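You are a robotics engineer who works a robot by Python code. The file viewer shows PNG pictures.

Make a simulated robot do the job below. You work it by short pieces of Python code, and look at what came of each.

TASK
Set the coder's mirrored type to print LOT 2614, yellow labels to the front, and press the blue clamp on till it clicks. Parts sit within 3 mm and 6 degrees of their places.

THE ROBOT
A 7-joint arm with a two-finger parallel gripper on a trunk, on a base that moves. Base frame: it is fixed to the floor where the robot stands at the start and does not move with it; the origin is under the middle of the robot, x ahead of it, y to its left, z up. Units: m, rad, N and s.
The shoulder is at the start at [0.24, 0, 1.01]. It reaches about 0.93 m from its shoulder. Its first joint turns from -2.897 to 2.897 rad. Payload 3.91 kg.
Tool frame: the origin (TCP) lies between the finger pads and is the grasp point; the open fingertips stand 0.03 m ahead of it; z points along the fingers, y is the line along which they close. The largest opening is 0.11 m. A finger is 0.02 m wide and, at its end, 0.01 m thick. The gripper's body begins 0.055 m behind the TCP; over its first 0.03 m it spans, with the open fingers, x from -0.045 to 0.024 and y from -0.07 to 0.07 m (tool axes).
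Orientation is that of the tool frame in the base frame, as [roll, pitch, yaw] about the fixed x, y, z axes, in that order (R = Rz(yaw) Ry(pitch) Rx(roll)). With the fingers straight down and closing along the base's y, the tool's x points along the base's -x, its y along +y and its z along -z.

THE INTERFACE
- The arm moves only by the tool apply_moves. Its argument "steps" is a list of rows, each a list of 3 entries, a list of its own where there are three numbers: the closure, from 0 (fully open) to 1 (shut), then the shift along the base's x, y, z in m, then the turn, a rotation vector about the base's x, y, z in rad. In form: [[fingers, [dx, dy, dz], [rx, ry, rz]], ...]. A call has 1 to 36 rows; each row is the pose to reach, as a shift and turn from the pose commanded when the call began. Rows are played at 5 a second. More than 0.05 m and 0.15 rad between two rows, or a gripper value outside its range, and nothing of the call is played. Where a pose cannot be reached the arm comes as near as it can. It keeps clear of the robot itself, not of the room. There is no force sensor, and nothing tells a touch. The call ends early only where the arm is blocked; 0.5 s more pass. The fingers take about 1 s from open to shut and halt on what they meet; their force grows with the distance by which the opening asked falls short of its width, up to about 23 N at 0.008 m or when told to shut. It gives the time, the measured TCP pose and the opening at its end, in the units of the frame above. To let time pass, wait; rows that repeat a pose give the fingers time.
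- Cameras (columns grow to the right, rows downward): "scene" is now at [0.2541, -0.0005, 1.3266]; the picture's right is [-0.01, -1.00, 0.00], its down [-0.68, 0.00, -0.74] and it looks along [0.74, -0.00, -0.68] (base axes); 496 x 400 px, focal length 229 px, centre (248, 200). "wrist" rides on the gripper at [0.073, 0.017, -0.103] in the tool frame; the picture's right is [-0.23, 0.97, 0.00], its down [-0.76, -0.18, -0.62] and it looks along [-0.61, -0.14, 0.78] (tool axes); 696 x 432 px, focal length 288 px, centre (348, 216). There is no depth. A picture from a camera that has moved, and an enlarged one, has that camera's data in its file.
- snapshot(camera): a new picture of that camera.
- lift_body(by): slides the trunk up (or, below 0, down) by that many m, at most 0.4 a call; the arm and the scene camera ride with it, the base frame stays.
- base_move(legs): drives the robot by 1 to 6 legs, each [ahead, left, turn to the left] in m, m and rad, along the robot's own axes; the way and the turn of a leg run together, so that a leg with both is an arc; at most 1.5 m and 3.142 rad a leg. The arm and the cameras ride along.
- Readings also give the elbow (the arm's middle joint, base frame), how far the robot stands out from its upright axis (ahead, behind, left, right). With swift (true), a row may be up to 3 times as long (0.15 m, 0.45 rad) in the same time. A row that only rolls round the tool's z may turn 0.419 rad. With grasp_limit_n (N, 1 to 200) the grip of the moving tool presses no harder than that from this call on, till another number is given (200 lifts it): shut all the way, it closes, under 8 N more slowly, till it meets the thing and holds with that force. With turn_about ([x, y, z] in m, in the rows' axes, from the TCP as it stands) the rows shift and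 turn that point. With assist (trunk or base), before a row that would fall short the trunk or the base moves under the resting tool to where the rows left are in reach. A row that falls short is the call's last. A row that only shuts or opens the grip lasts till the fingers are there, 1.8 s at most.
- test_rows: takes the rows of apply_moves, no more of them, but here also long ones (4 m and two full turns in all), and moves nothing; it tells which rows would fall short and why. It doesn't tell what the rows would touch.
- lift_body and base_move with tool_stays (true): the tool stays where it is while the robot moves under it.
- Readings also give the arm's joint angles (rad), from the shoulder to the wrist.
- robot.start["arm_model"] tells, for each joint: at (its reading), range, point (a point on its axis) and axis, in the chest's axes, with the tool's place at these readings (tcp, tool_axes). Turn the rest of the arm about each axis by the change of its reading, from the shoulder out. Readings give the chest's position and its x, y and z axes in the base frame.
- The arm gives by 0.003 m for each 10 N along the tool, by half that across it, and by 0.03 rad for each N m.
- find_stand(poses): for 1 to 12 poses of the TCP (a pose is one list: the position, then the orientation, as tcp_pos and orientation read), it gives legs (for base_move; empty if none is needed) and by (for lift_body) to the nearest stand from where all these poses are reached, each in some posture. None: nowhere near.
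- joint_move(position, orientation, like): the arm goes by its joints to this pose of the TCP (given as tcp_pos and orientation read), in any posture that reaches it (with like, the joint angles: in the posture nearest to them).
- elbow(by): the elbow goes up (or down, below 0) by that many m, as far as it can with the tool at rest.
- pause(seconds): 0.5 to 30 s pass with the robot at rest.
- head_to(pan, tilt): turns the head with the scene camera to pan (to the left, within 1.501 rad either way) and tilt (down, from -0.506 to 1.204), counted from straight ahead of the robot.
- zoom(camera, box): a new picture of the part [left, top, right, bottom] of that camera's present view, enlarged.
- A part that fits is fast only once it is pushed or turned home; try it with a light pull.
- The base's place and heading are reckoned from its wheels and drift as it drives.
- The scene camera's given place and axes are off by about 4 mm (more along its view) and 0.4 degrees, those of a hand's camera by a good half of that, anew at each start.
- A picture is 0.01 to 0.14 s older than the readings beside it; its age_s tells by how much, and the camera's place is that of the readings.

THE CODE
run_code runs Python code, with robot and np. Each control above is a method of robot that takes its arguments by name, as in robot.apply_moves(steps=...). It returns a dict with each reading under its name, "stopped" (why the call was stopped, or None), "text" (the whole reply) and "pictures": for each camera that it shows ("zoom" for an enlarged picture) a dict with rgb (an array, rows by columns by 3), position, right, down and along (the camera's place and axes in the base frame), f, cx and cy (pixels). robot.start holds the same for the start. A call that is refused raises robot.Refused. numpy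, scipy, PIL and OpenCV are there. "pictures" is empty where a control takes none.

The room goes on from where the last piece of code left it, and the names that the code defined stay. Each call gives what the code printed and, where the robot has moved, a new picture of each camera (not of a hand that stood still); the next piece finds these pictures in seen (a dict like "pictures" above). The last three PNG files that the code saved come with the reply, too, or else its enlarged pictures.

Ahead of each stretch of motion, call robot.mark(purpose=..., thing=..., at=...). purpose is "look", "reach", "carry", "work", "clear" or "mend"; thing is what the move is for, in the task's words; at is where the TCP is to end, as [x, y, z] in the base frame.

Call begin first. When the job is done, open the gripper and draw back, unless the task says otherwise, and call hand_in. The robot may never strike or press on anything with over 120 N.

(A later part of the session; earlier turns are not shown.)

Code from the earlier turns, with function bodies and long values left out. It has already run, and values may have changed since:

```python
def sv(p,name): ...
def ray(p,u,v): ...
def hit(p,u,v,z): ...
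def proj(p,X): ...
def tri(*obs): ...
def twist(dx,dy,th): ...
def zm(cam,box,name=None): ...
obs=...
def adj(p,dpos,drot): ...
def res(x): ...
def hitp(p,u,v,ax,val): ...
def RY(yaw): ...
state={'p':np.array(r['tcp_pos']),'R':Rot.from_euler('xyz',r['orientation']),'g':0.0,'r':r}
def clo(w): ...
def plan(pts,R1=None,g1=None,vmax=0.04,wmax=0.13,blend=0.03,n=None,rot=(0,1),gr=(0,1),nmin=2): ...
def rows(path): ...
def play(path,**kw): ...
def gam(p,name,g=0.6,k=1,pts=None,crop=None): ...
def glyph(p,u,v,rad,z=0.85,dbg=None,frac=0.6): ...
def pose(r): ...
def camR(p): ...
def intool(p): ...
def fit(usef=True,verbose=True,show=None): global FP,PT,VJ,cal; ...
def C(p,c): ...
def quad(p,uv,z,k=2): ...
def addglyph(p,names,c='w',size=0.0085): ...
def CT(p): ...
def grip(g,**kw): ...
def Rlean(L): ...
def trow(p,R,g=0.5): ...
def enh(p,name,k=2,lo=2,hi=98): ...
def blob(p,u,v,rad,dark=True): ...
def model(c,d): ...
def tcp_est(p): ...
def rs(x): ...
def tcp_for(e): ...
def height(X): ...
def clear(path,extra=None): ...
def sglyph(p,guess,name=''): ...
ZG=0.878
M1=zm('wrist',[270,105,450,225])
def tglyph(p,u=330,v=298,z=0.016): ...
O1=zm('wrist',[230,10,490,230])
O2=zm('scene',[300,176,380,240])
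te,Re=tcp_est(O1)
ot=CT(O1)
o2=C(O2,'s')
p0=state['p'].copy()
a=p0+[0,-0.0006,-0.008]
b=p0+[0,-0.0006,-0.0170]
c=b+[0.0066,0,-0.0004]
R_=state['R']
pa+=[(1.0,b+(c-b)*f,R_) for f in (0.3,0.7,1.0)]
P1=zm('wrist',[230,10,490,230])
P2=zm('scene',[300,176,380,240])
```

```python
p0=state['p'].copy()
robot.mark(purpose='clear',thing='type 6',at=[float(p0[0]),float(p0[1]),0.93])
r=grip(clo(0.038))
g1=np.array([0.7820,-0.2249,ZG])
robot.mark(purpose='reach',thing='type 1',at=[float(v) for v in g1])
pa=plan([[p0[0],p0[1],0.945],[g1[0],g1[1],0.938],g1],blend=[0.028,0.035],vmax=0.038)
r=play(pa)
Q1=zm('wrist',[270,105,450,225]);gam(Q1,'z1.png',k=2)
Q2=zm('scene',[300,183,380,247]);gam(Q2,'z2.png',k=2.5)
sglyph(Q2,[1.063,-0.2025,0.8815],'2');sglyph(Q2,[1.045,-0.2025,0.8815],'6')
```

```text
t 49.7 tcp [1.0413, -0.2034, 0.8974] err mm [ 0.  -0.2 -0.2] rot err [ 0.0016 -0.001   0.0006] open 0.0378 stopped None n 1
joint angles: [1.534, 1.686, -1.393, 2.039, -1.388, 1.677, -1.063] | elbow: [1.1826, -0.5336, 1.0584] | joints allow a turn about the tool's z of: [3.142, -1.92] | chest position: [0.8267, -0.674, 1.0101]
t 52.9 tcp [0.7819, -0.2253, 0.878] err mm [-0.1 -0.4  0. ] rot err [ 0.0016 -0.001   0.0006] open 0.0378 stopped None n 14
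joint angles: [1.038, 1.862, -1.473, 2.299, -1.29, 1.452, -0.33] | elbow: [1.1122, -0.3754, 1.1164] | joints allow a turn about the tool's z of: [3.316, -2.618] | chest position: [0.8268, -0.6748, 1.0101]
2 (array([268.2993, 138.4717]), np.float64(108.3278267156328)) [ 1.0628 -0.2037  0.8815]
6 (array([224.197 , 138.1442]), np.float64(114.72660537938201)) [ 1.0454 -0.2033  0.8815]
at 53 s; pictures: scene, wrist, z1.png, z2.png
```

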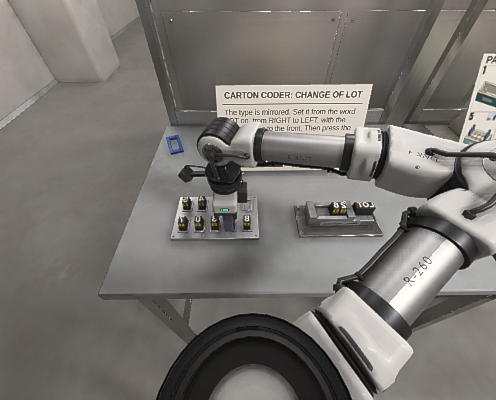

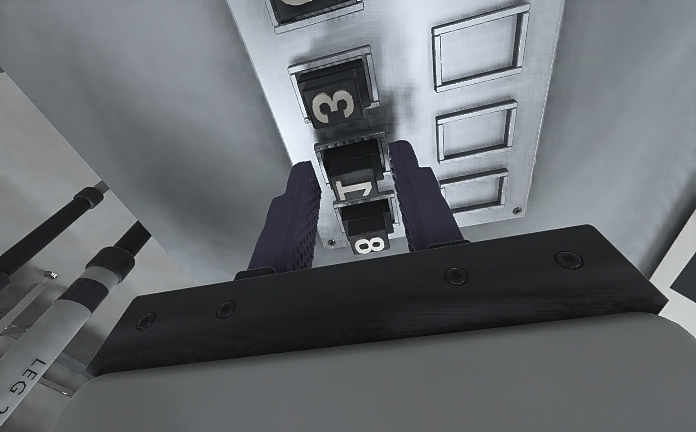

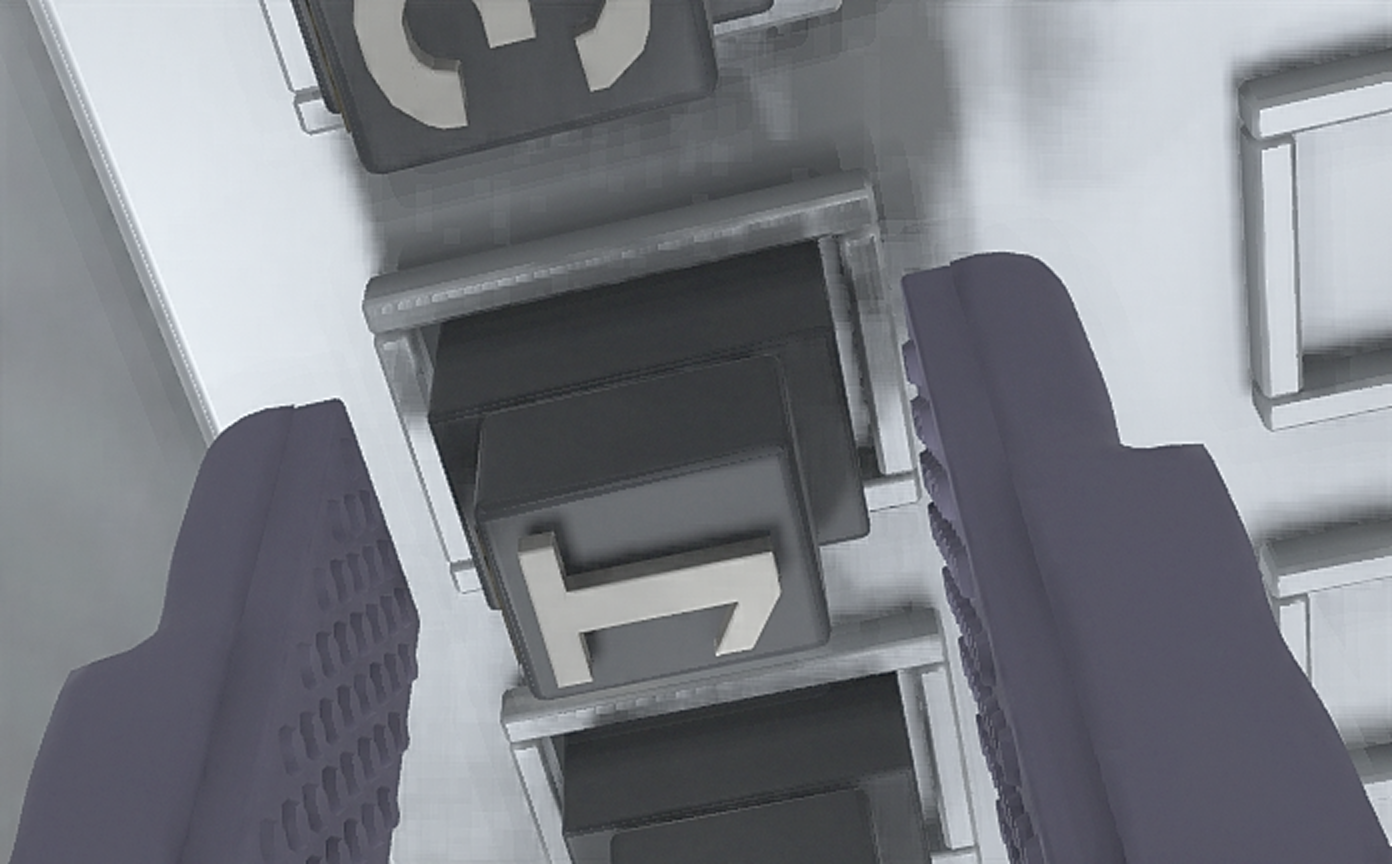

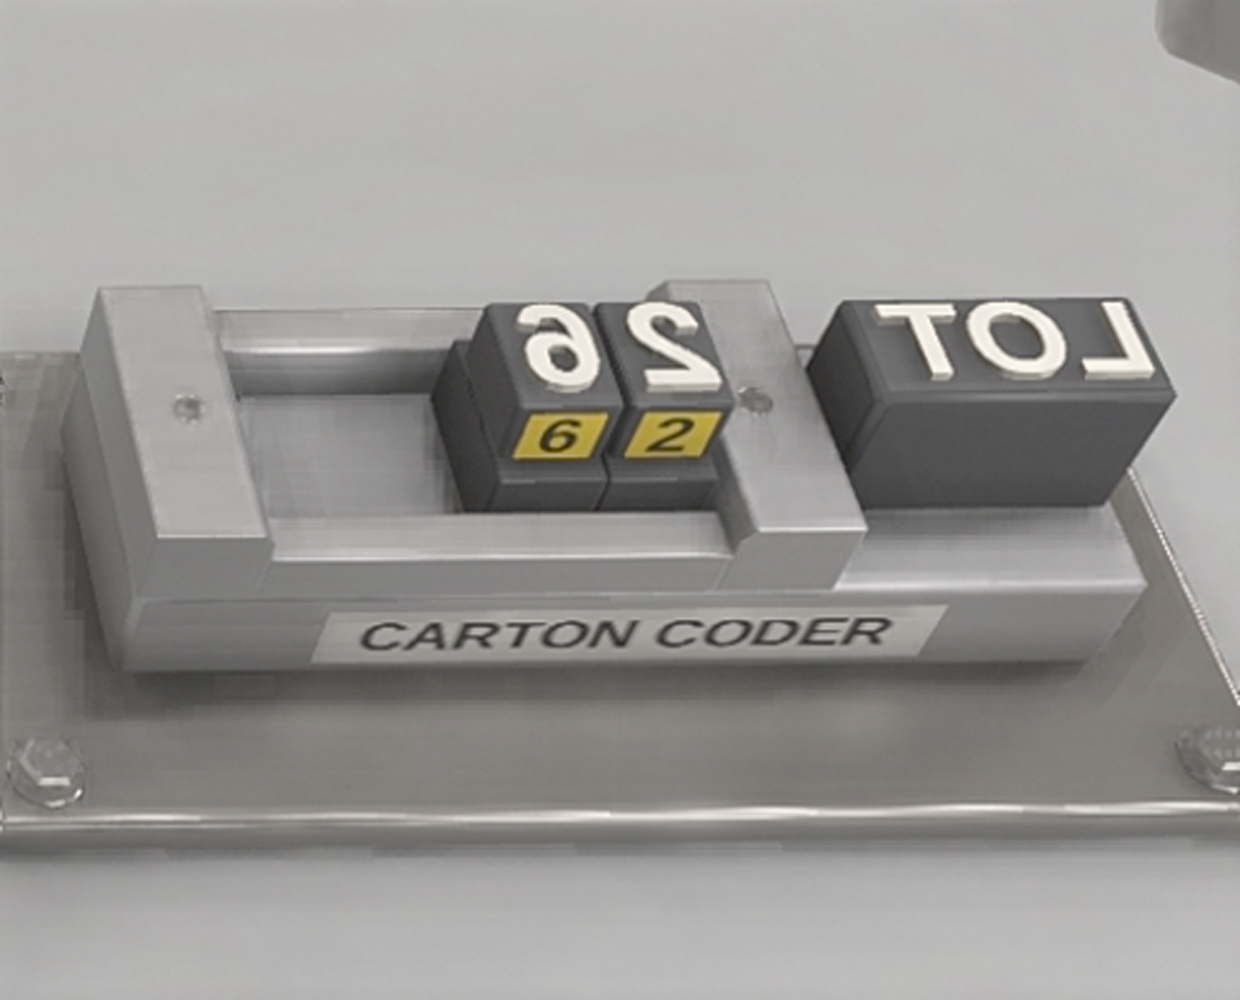

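```python
r=grip(1.0)
R0=zm('wrist',[230,10,490,230])
robot.mark(purpose='carry',thing='type 1',at=[1.0237,-0.2032,0.8976])
if 0.018<r['opening']<0.024:
    p0=state['p']
    r=play(plan([[p0[0],p0[1],0.948],[1.0208,-0.2032,0.944],[1.0208,-0.2032,0.915]],blend=[0.035,0.025],vmax=0.035))
R1=zm('wrist',[230,10,490,230]);gam(R1,'z1.png',k=2)
R2=zm('scene',[300,176,380,240]);gam(R2,'z2.png',k=2.5)
```

```text
t 53.7 tcp [0.7819, -0.2253, 0.8777] err mm [-0.1 -0.4 -0.3] rot err [ 0.0016 -0.001   0.0006] open 0.021 stopped None n 1
joint angles: [1.038, 1.862, -1.473, 2.299, -1.29, 1.452, -0.33] | elbow: [1.1122, -0.3754, 1.1164] | joints allow a turn about the tool's z of: [3.316, -2.618] | chest position: [0.8268, -0.6747, 1.0101]
t 57.0 tcp [1.0218, -0.2031, 0.9157] err mm [1.  0.1 0.7] rot err [ 0.0016 -0.001   0.0006] open 0.021 stopped None n 14
joint angles: [1.511, 1.735, -1.367, 2.056, -1.333, 1.672, -1.014] | elbow: [1.1803, -0.5253, 1.0748] | joints allow a turn about the tool's z of: [2.094, -1.92] | chest position: [0.8268, -0.6747, 1.0101]
at 57 s; pictures: scene, wrist, z1.png, z2.png
```

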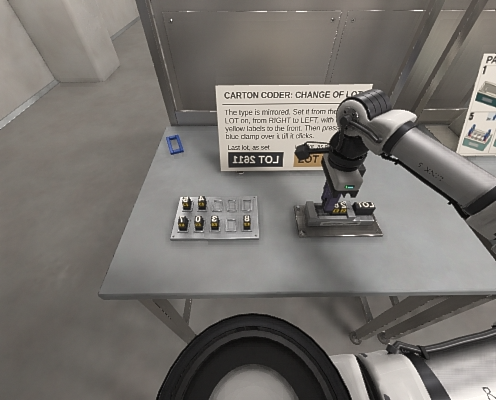

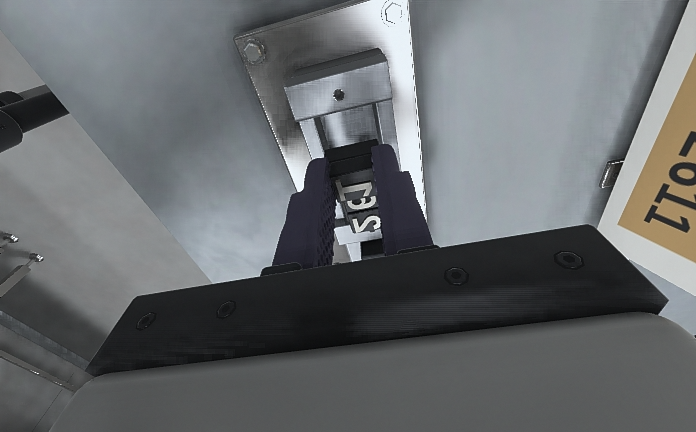

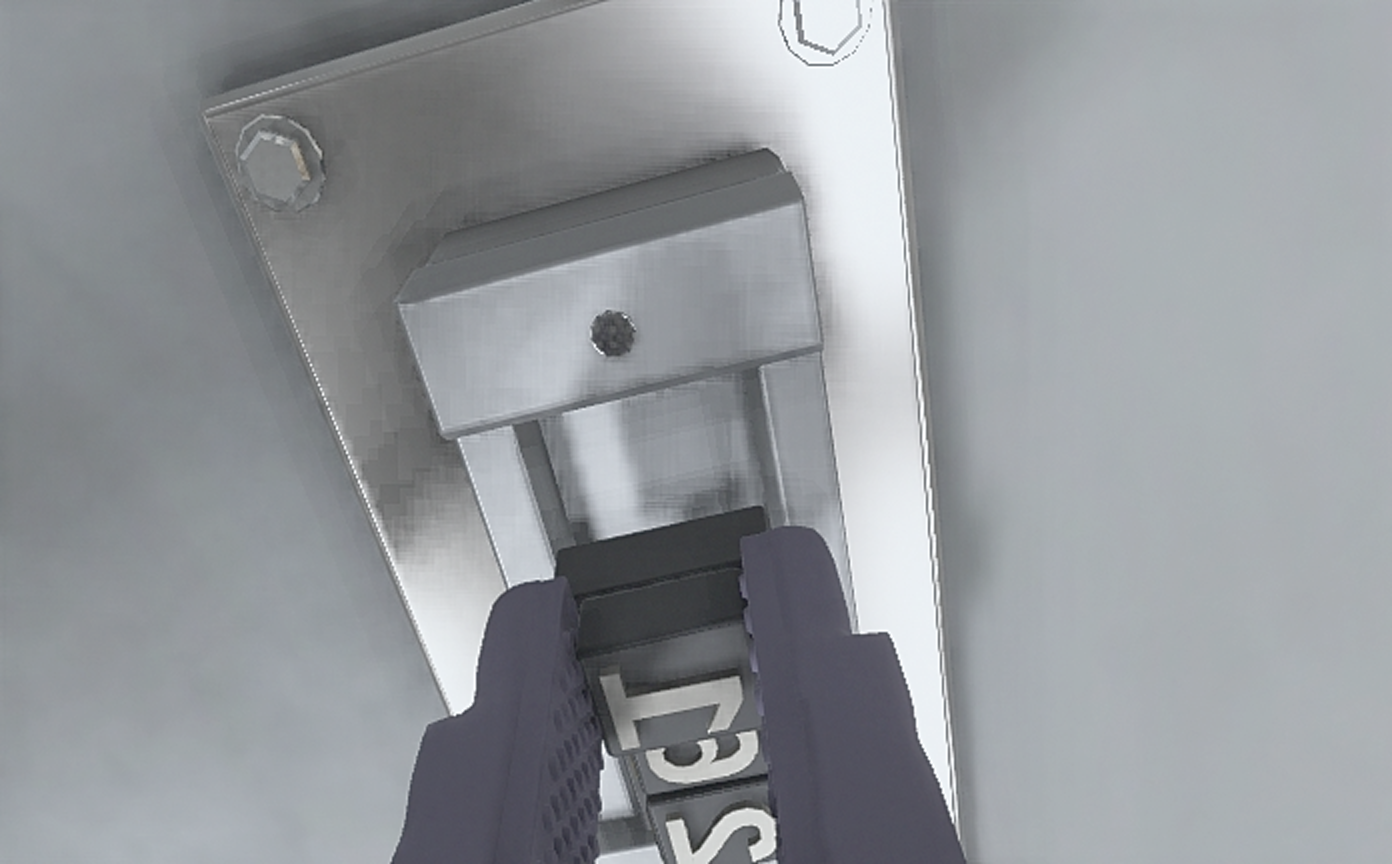

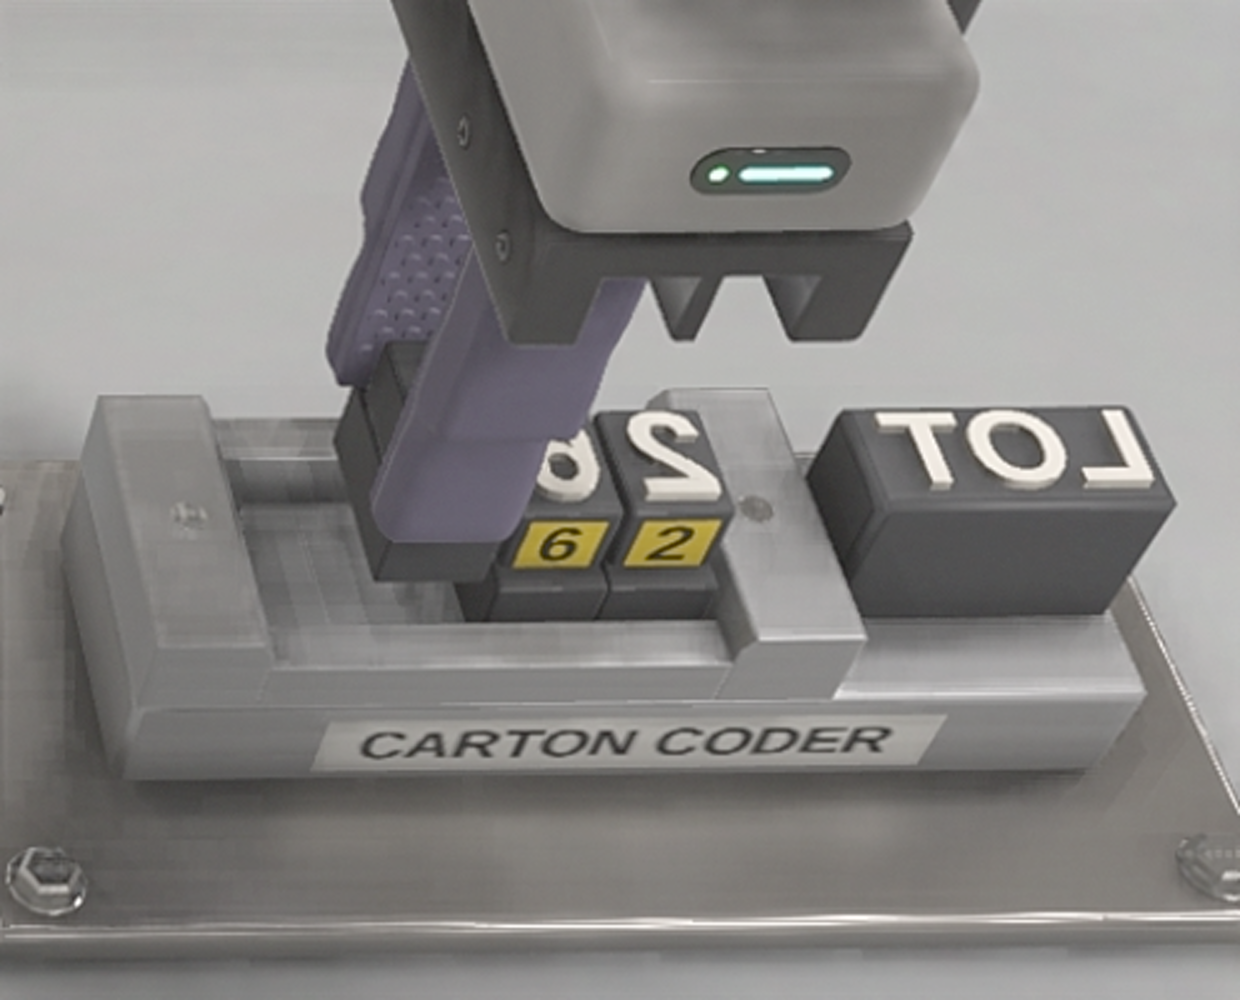

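```python
p0=state['p'].copy()
b=p0+[0,0,-0.0170];c=b+[0.0034,0,-0.0004]
pa=plan([b],vmax=0.007)
R_=state['R']
pa+=[(1.0,b+(c-b)*f,R_) for f in (0.5,1.0)]
r=play(pa)
T1=zm('wrist',[230,10,490,230]);gam(T1,'z1.png',k=2)
T2=zm('scene',[300,176,380,240]);gam(T2,'z2.png',k=2.5)
```

```text
t 58.5 tcp [1.0245, -0.2029, 0.8968] err mm [ 0.3  0.3 -0.8] rot err [ 0.0016 -0.001   0.0006] open 0.021 stopped None n 6
joint angles: [1.518, 1.712, -1.401, 2.065, -1.367, 1.653, -1.021] | elbow: [1.1797, -0.5279, 1.0664] | joints allow a turn about the tool's z of: [2.618, -1.92] | chest position: [0.8268, -0.6747, 1.0101]
at 59 s; pictures: scene, wrist, z1.png, z2.png
```

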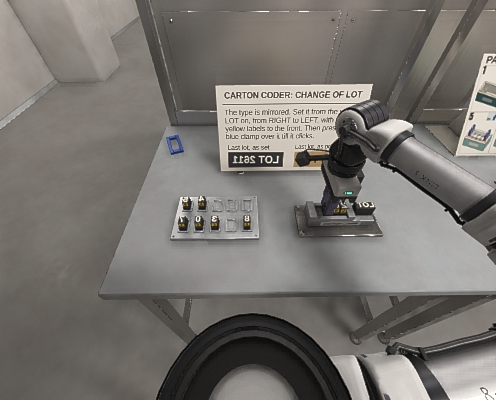

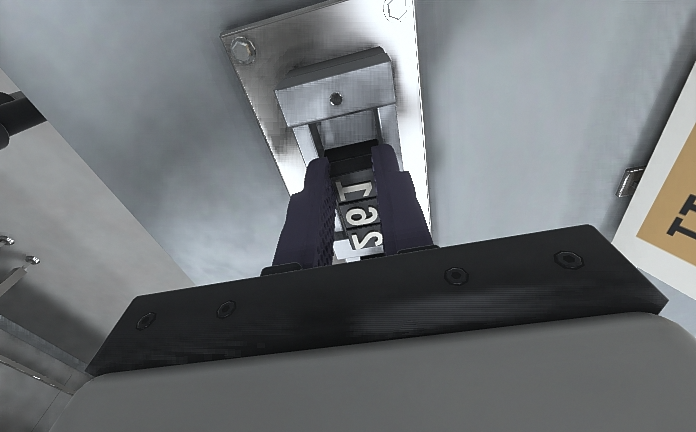

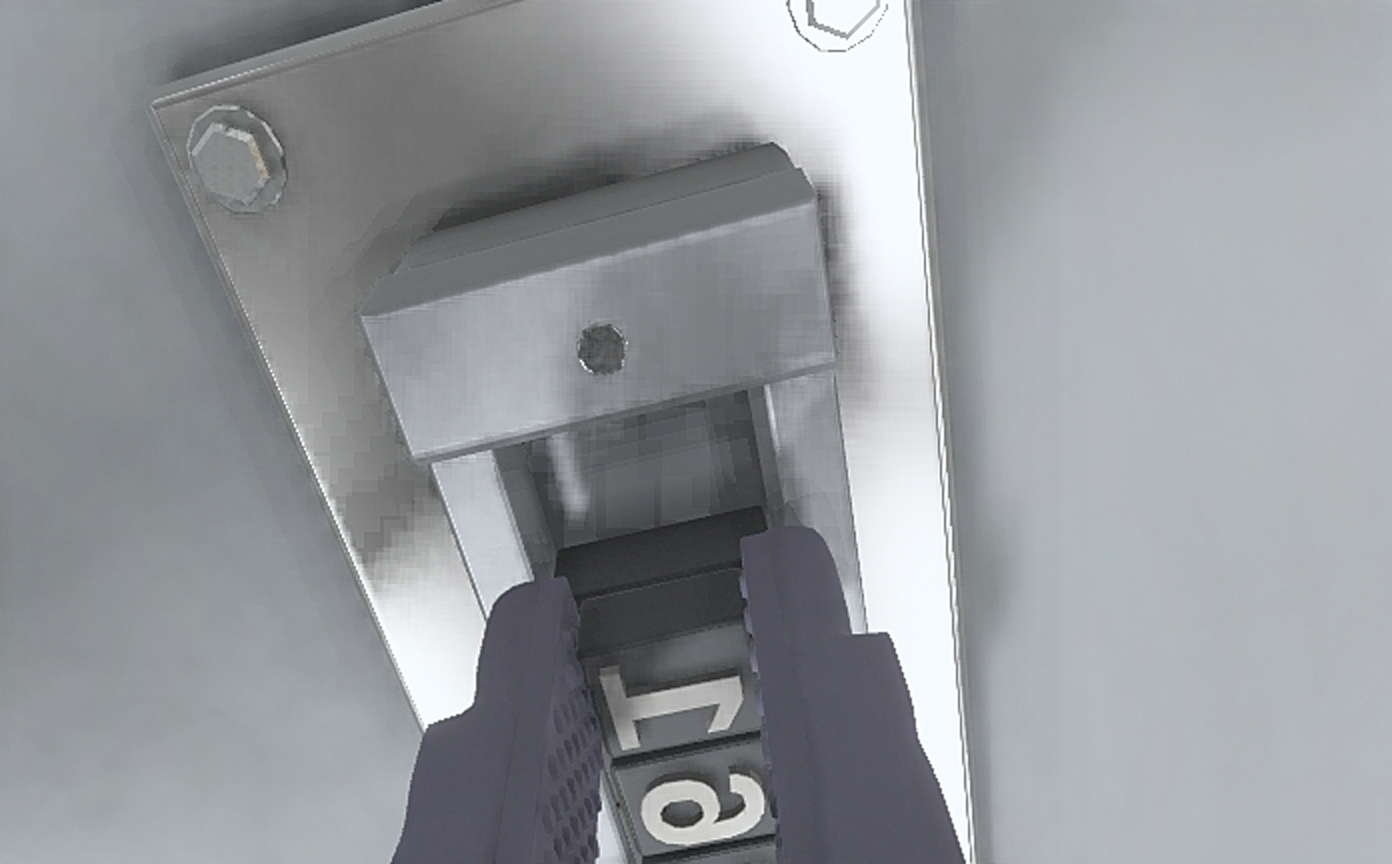

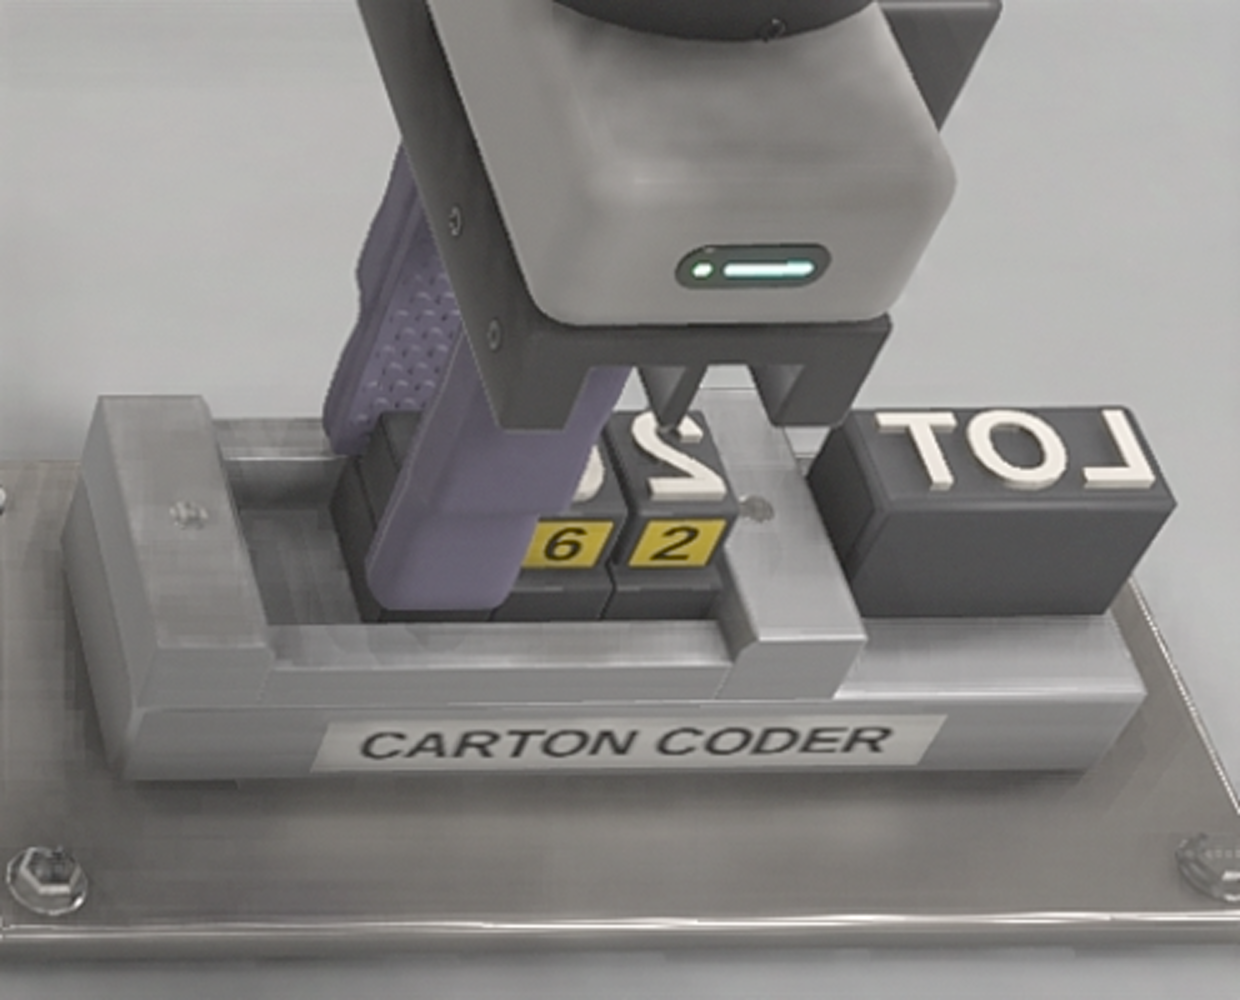

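```python
p0=state['p'].copy()
robot.mark(purpose='clear',thing='type 1',at=[float(p0[0]),float(p0[1]),0.93])
r=grip(clo(0.038))
g4=np.array([0.7018,-0.1592,ZG])
robot.mark(purpose='reach',thing='type 4',at=[float(v) for v in g4])
pa=plan([[p0[0],p0[1],0.945],[g4[0],g4[1],0.94],g4],blend=[0.028,0.035],vmax=0.04)
r=play(pa)
U1=zm('wrist',[270,105,450,225]);gam(U1,'z1.png',k=2)
U2=zm('scene',[300,183,380,247]);gam(U2,'z2.png',k=2.5)
sglyph(U2,[1.063,-0.2025,0.8815],'2');sglyph(U2,[1.045,-0.2025,0.8815],'6');sglyph(U2,[1.028,-0.2025,0.8815],'1')
```

```text
t 59.3 tcp [1.0246, -0.2029, 0.8967] err mm [ 0.4  0.3 -0.9] rot err [ 0.0016 -0.001   0.0006] open 0.0378 stopped None n 1
joint angles: [1.518, 1.712, -1.401, 2.065, -1.367, 1.653, -1.021] | elbow: [1.1828, -0.528, 1.066] | joints allow a turn about the tool's z of: [2.618, -1.92] | chest position: [0.8268, -0.6747, 1.0101]
t 62.9 tcp [0.7034, -0.16, 0.8785] err mm [ 1.6 -0.8  0.5] rot err [ 0.0016 -0.001   0.0006] open 0.0378 stopped None n 16
joint angles: [0.728, 1.854, -1.546, 2.032, -1.306, 1.47, -0.293] | elbow: [1.0352, -0.2941, 1.1101] | joints allow a turn about the tool's z of: [3.316, -2.618] | chest position: [0.8268, -0.6748, 1.0101]
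2 None None
6 (array([217.4922, 139.7818]), np.float64(25.029323580896136)) [ 1.0426 -0.2042  0.8815]
1 (array([181.3184, 139.6108]), np.float64(88.97891838068509)) [ 1.0283 -0.2039  0.8815]
at 63 s; pictures: scene, wrist, z1.png, z2.png
```

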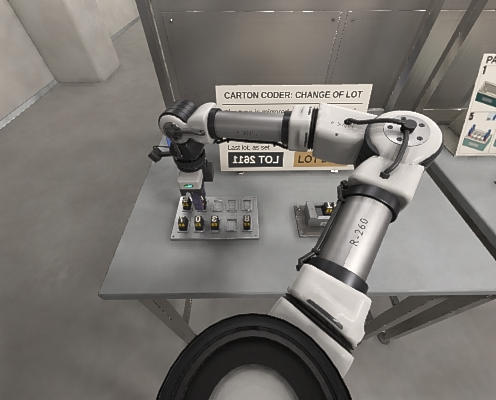

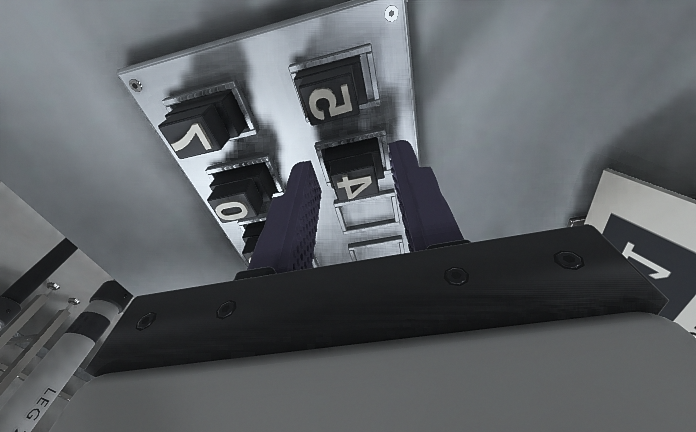

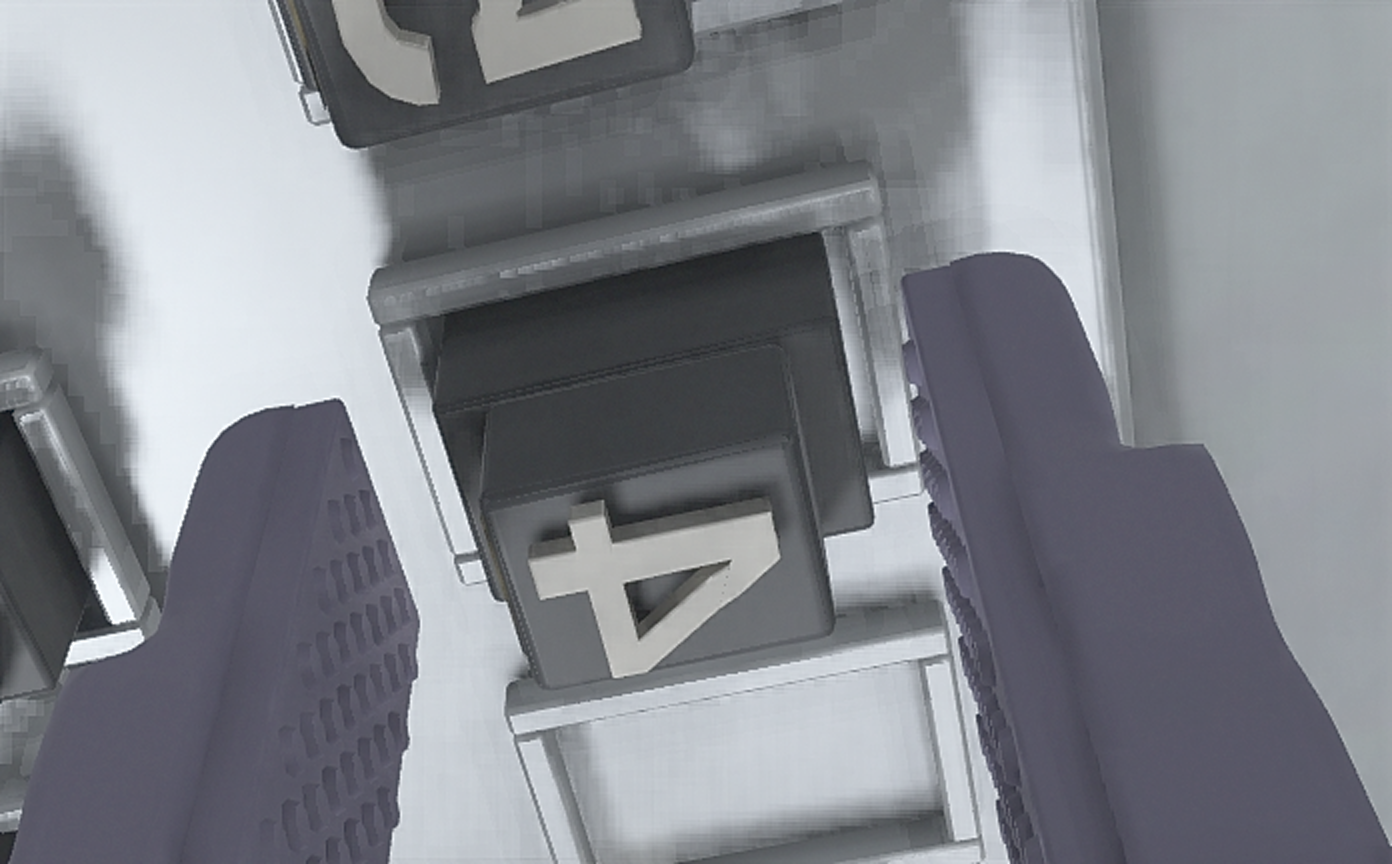

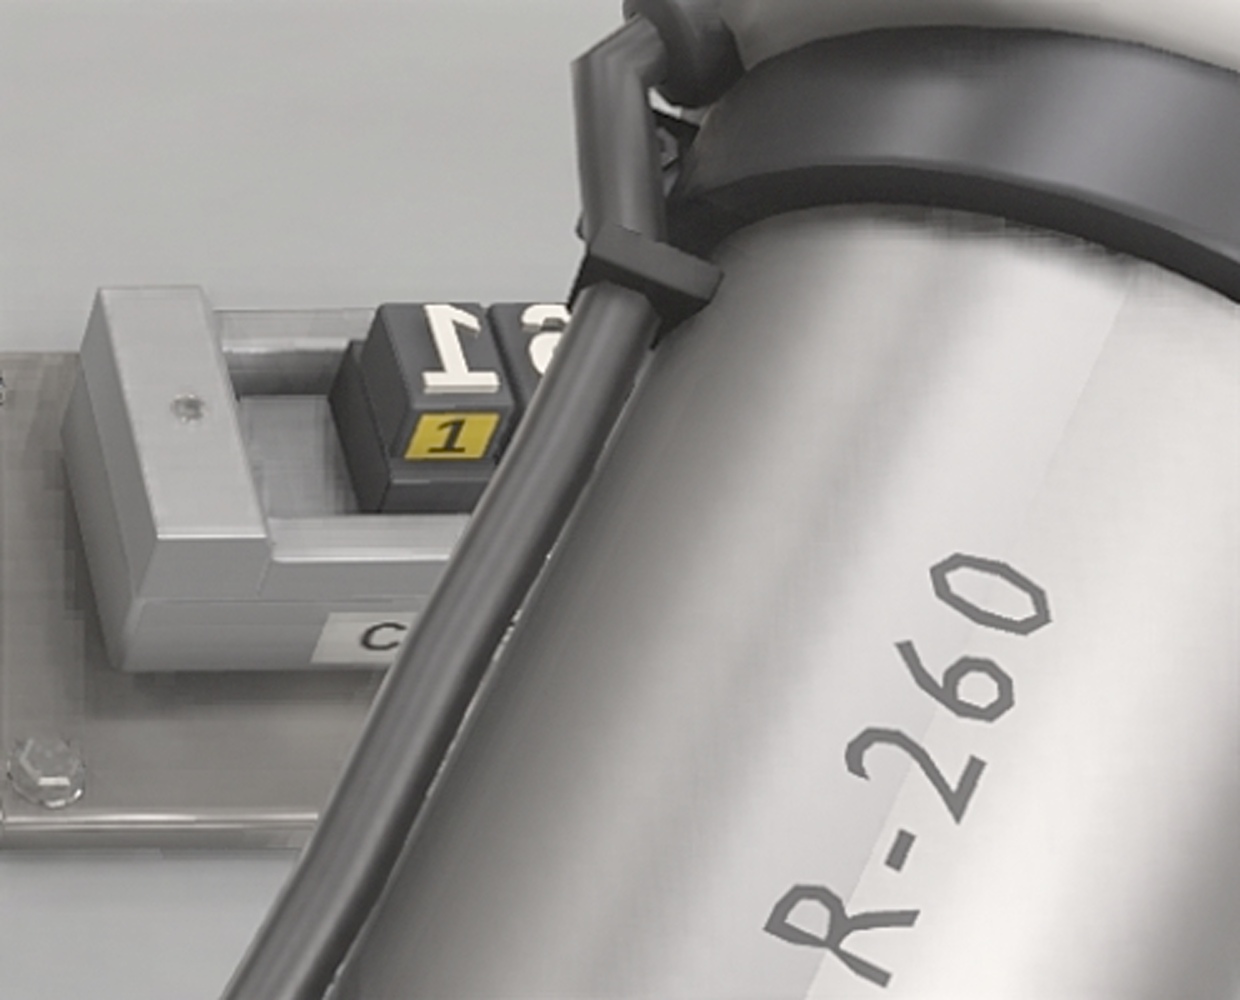

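```python
quad(CT(U1),[(481,502),(792,434),(836,634),(540,691)],0.0177)
r=grip(1.0)
robot.mark(purpose='carry',thing='type 4',at=[1.006,-0.2032,0.8976])
if 0.018<r['opening']<0.024:
    p0=state['p']
    r=play(plan([[p0[0],p0[1],0.948],[1.006,-0.2032,0.946],[1.006,-0.2032,0.919]],blend=[0.035,0.022],vmax=0.036))
V1=zm('wrist',[230,10,490,230]);gam(V1,'z1.png',k=2)
V2=zm('scene',[300,176,380,240]);gam(V2,'z2.png',k=2.5)
```

```text
centre [-0.002   0.0004  0.0177] sides mm [21.0, 16.1, 21.3, 15.8] angles [-0.7, -0.8, 0.1, 0.1]
t 63.6 tcp [0.7033, -0.16, 0.8784] err mm [ 1.5 -0.8  0.4] rot err [ 0.0016 -0.001   0.0006] open 0.0209 stopped None n 1
joint angles: [0.728, 1.854, -1.546, 2.032, -1.307, 1.47, -0.293] | elbow: [1.0352, -0.2941, 1.1101] | joints allow a turn about the tool's z of: [3.316, -2.618] | chest position: [0.8268, -0.6747, 1.0101]
t 67.1 tcp [1.0065, -0.2031, 0.919] err mm [0.5 0.1 0. ] rot err [ 0.0016 -0.001   0.0006] open 0.0209 stopped None n 16
joint angles: [1.491, 1.737, -1.354, 2.073, -1.321, 1.679, -0.972] | elbow: [1.1783, -0.515, 1.077] | joints allow a turn about the tool's z of: [2.094, -1.92] | chest position: [0.8268, -0.6747, 1.0101]
at 67 s; pictures: scene, wrist, z1.png, z2.png
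```

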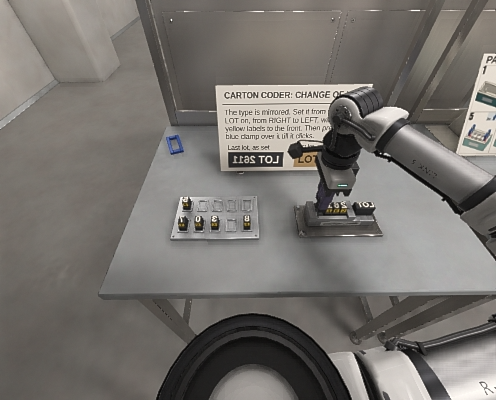

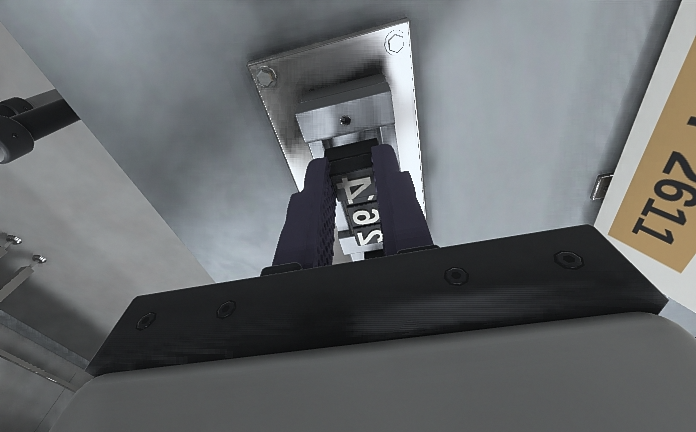

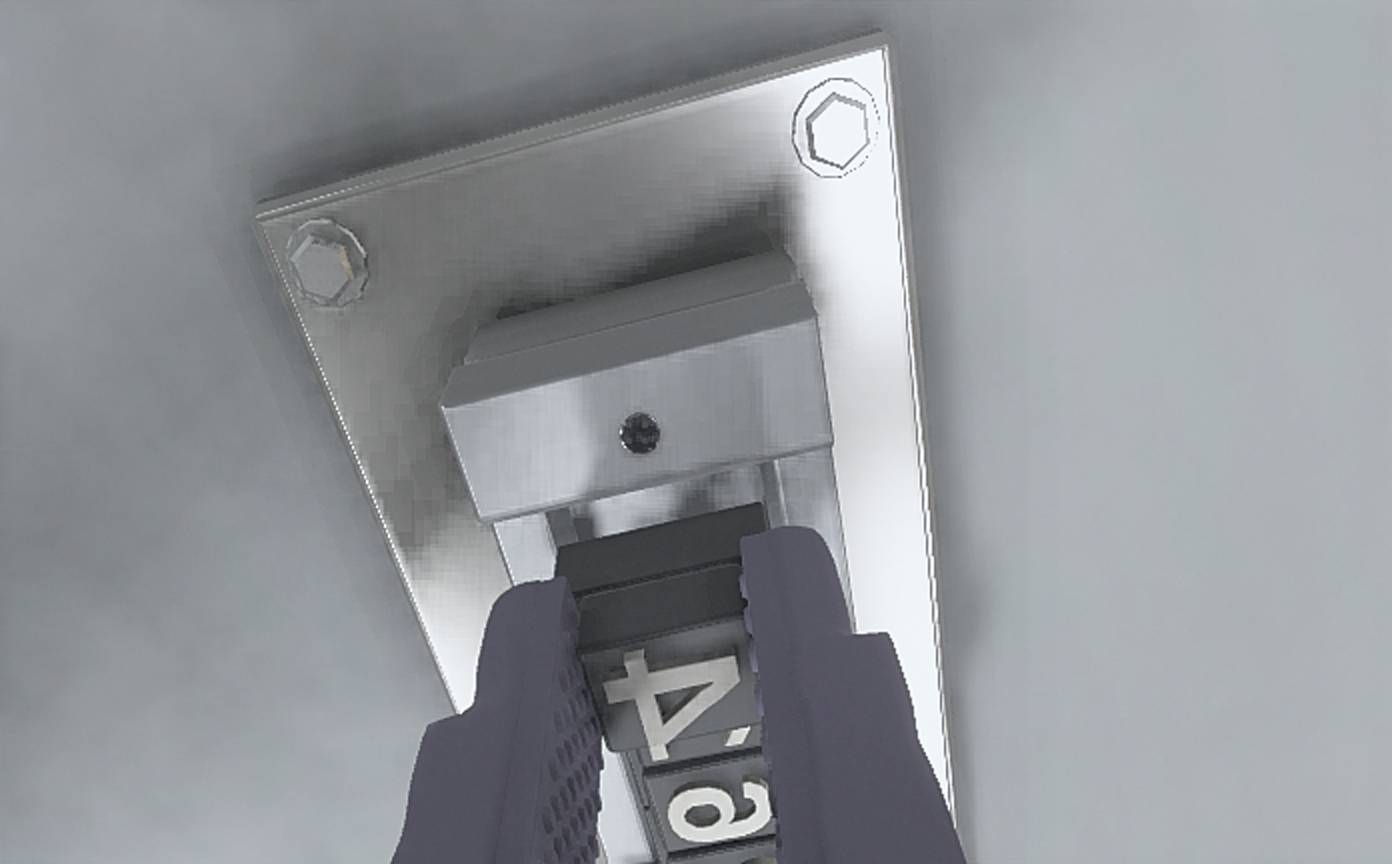

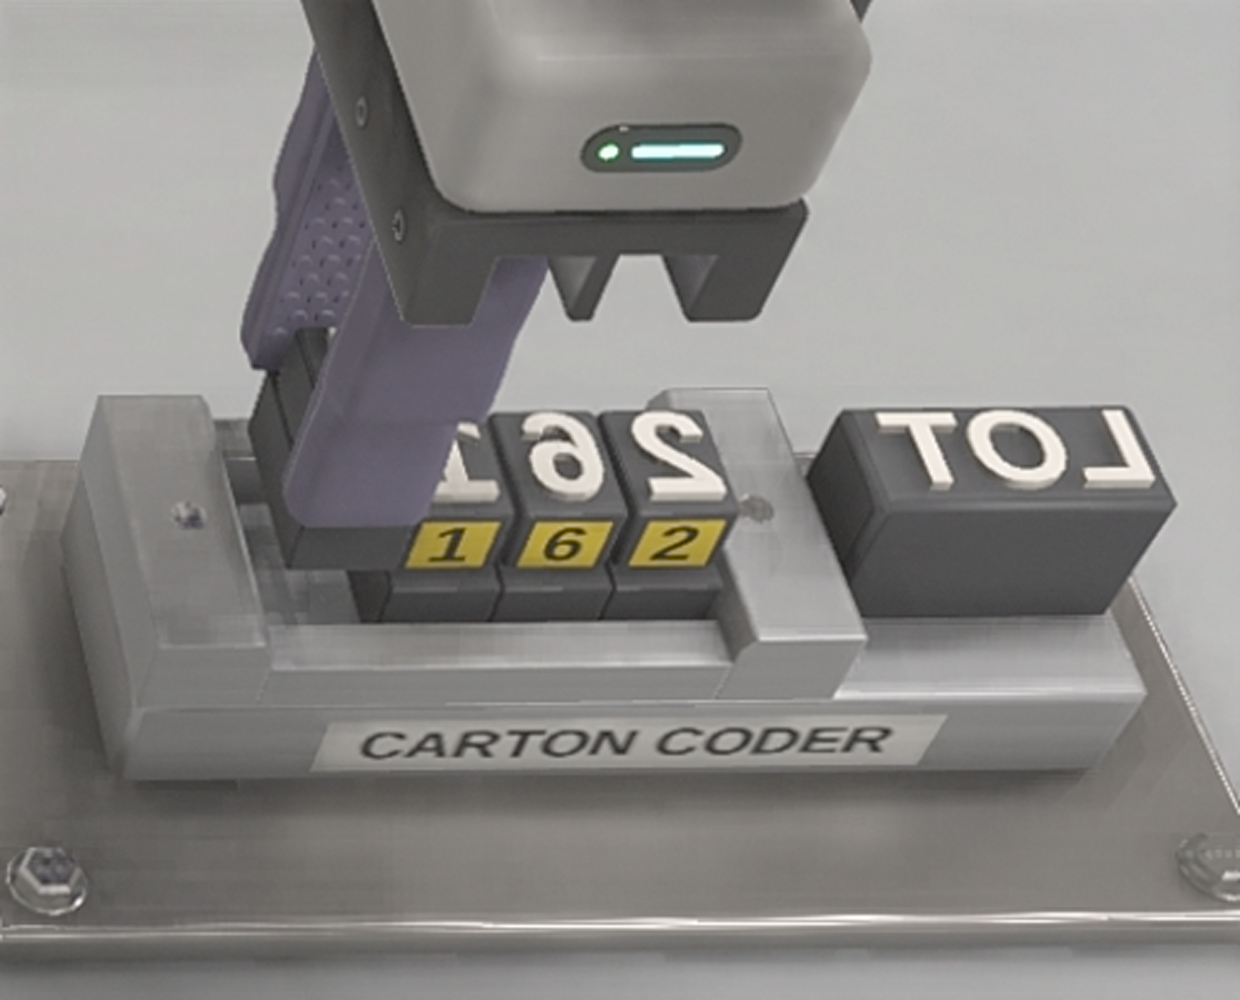

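```python
v2=C(V2,'s')
fl=hitp(v2,286/2.5,570/2.5,1,-0.2176);g1l=hitp(v2,391/2.5,589/2.5,1,-0.2176);g6l=hitp(v2,503/2.5,588/2.5,1,-0.2176);g2l=hitp(v2,614/2.5,587/2.5,1,-0.2176);wl=hitp(v2,273/2.5,670/2.5,1,-0.2286)
print('foot left',fl,'1 left',g1l,'6 left',g6l,'2 left',g2l,'wall',wl)
for n,(u,v) in {'LFL':(441,407),'LBL':(816,315),'LFR':(481,521),'LBR':(833,440),'hL':(639,433)}.items(): obs[n].append((V1,'w',1,u/2,v/2))
so=fit(True,verbose=False)
te,Re=tcp_est(V1);ot=CT(V1);print(te,[te+Re.apply(hit(ot,u/2,v/2,0.0475)) for u,v in [(558,547),(763,501)]])
```

```text
foot left [ 1.0011 -0.2176  0.8707] 1 left [ 1.0191 -0.2176  0.8654] 6 left [ 1.037  -0.2176  0.8653] 2 left [ 1.0548 -0.2176  0.8651] wall [ 0.9993 -0.2286  0.859 ]
[ 1.0061 -0.2028  0.9193] [array([ 1.0003, -0.2175,  0.8718]), array([ 1.0003, -0.1878,  0.8717])]
at 67 s; pictures: none, as the robot has not moved
```

```python
p0=state['p'].copy()
r=play(plan([p0+[-0.0007,0,-0.003],p0+[-0.0007,0,-0.0212]],vmax=0.006,blend=0.002))
X1=zm('wrist',[230,10,490,230]);gam(X1,'z1.png',k=2)
X2=zm('scene',[300,176,380,240]);gam(X2,'z2.png',k=2.5)
X3=zm('scene',[155,125,195,161]);gam(X3,'z3.png',k=2.5)
```

```text
t 68.7 tcp [1.0049, -0.2019, 0.8972] err mm [-0.4  1.3 -0.6] rot err [ 0.0036 -0.001   0.0006] open 0.0209 stopped None n 6
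joint angles: [1.492, 1.712, -1.395, 2.094, -1.361, 1.651, -0.965] | elbow: [1.18, -0.5214, 1.0682] | joints allow a turn about the tool's z of: [2.443, -1.92] | chest position: [0.8268, -0.6748, 1.0101]
at 69 s; pictures: scene, wrist, z1.png, z2.png, z3.png
```

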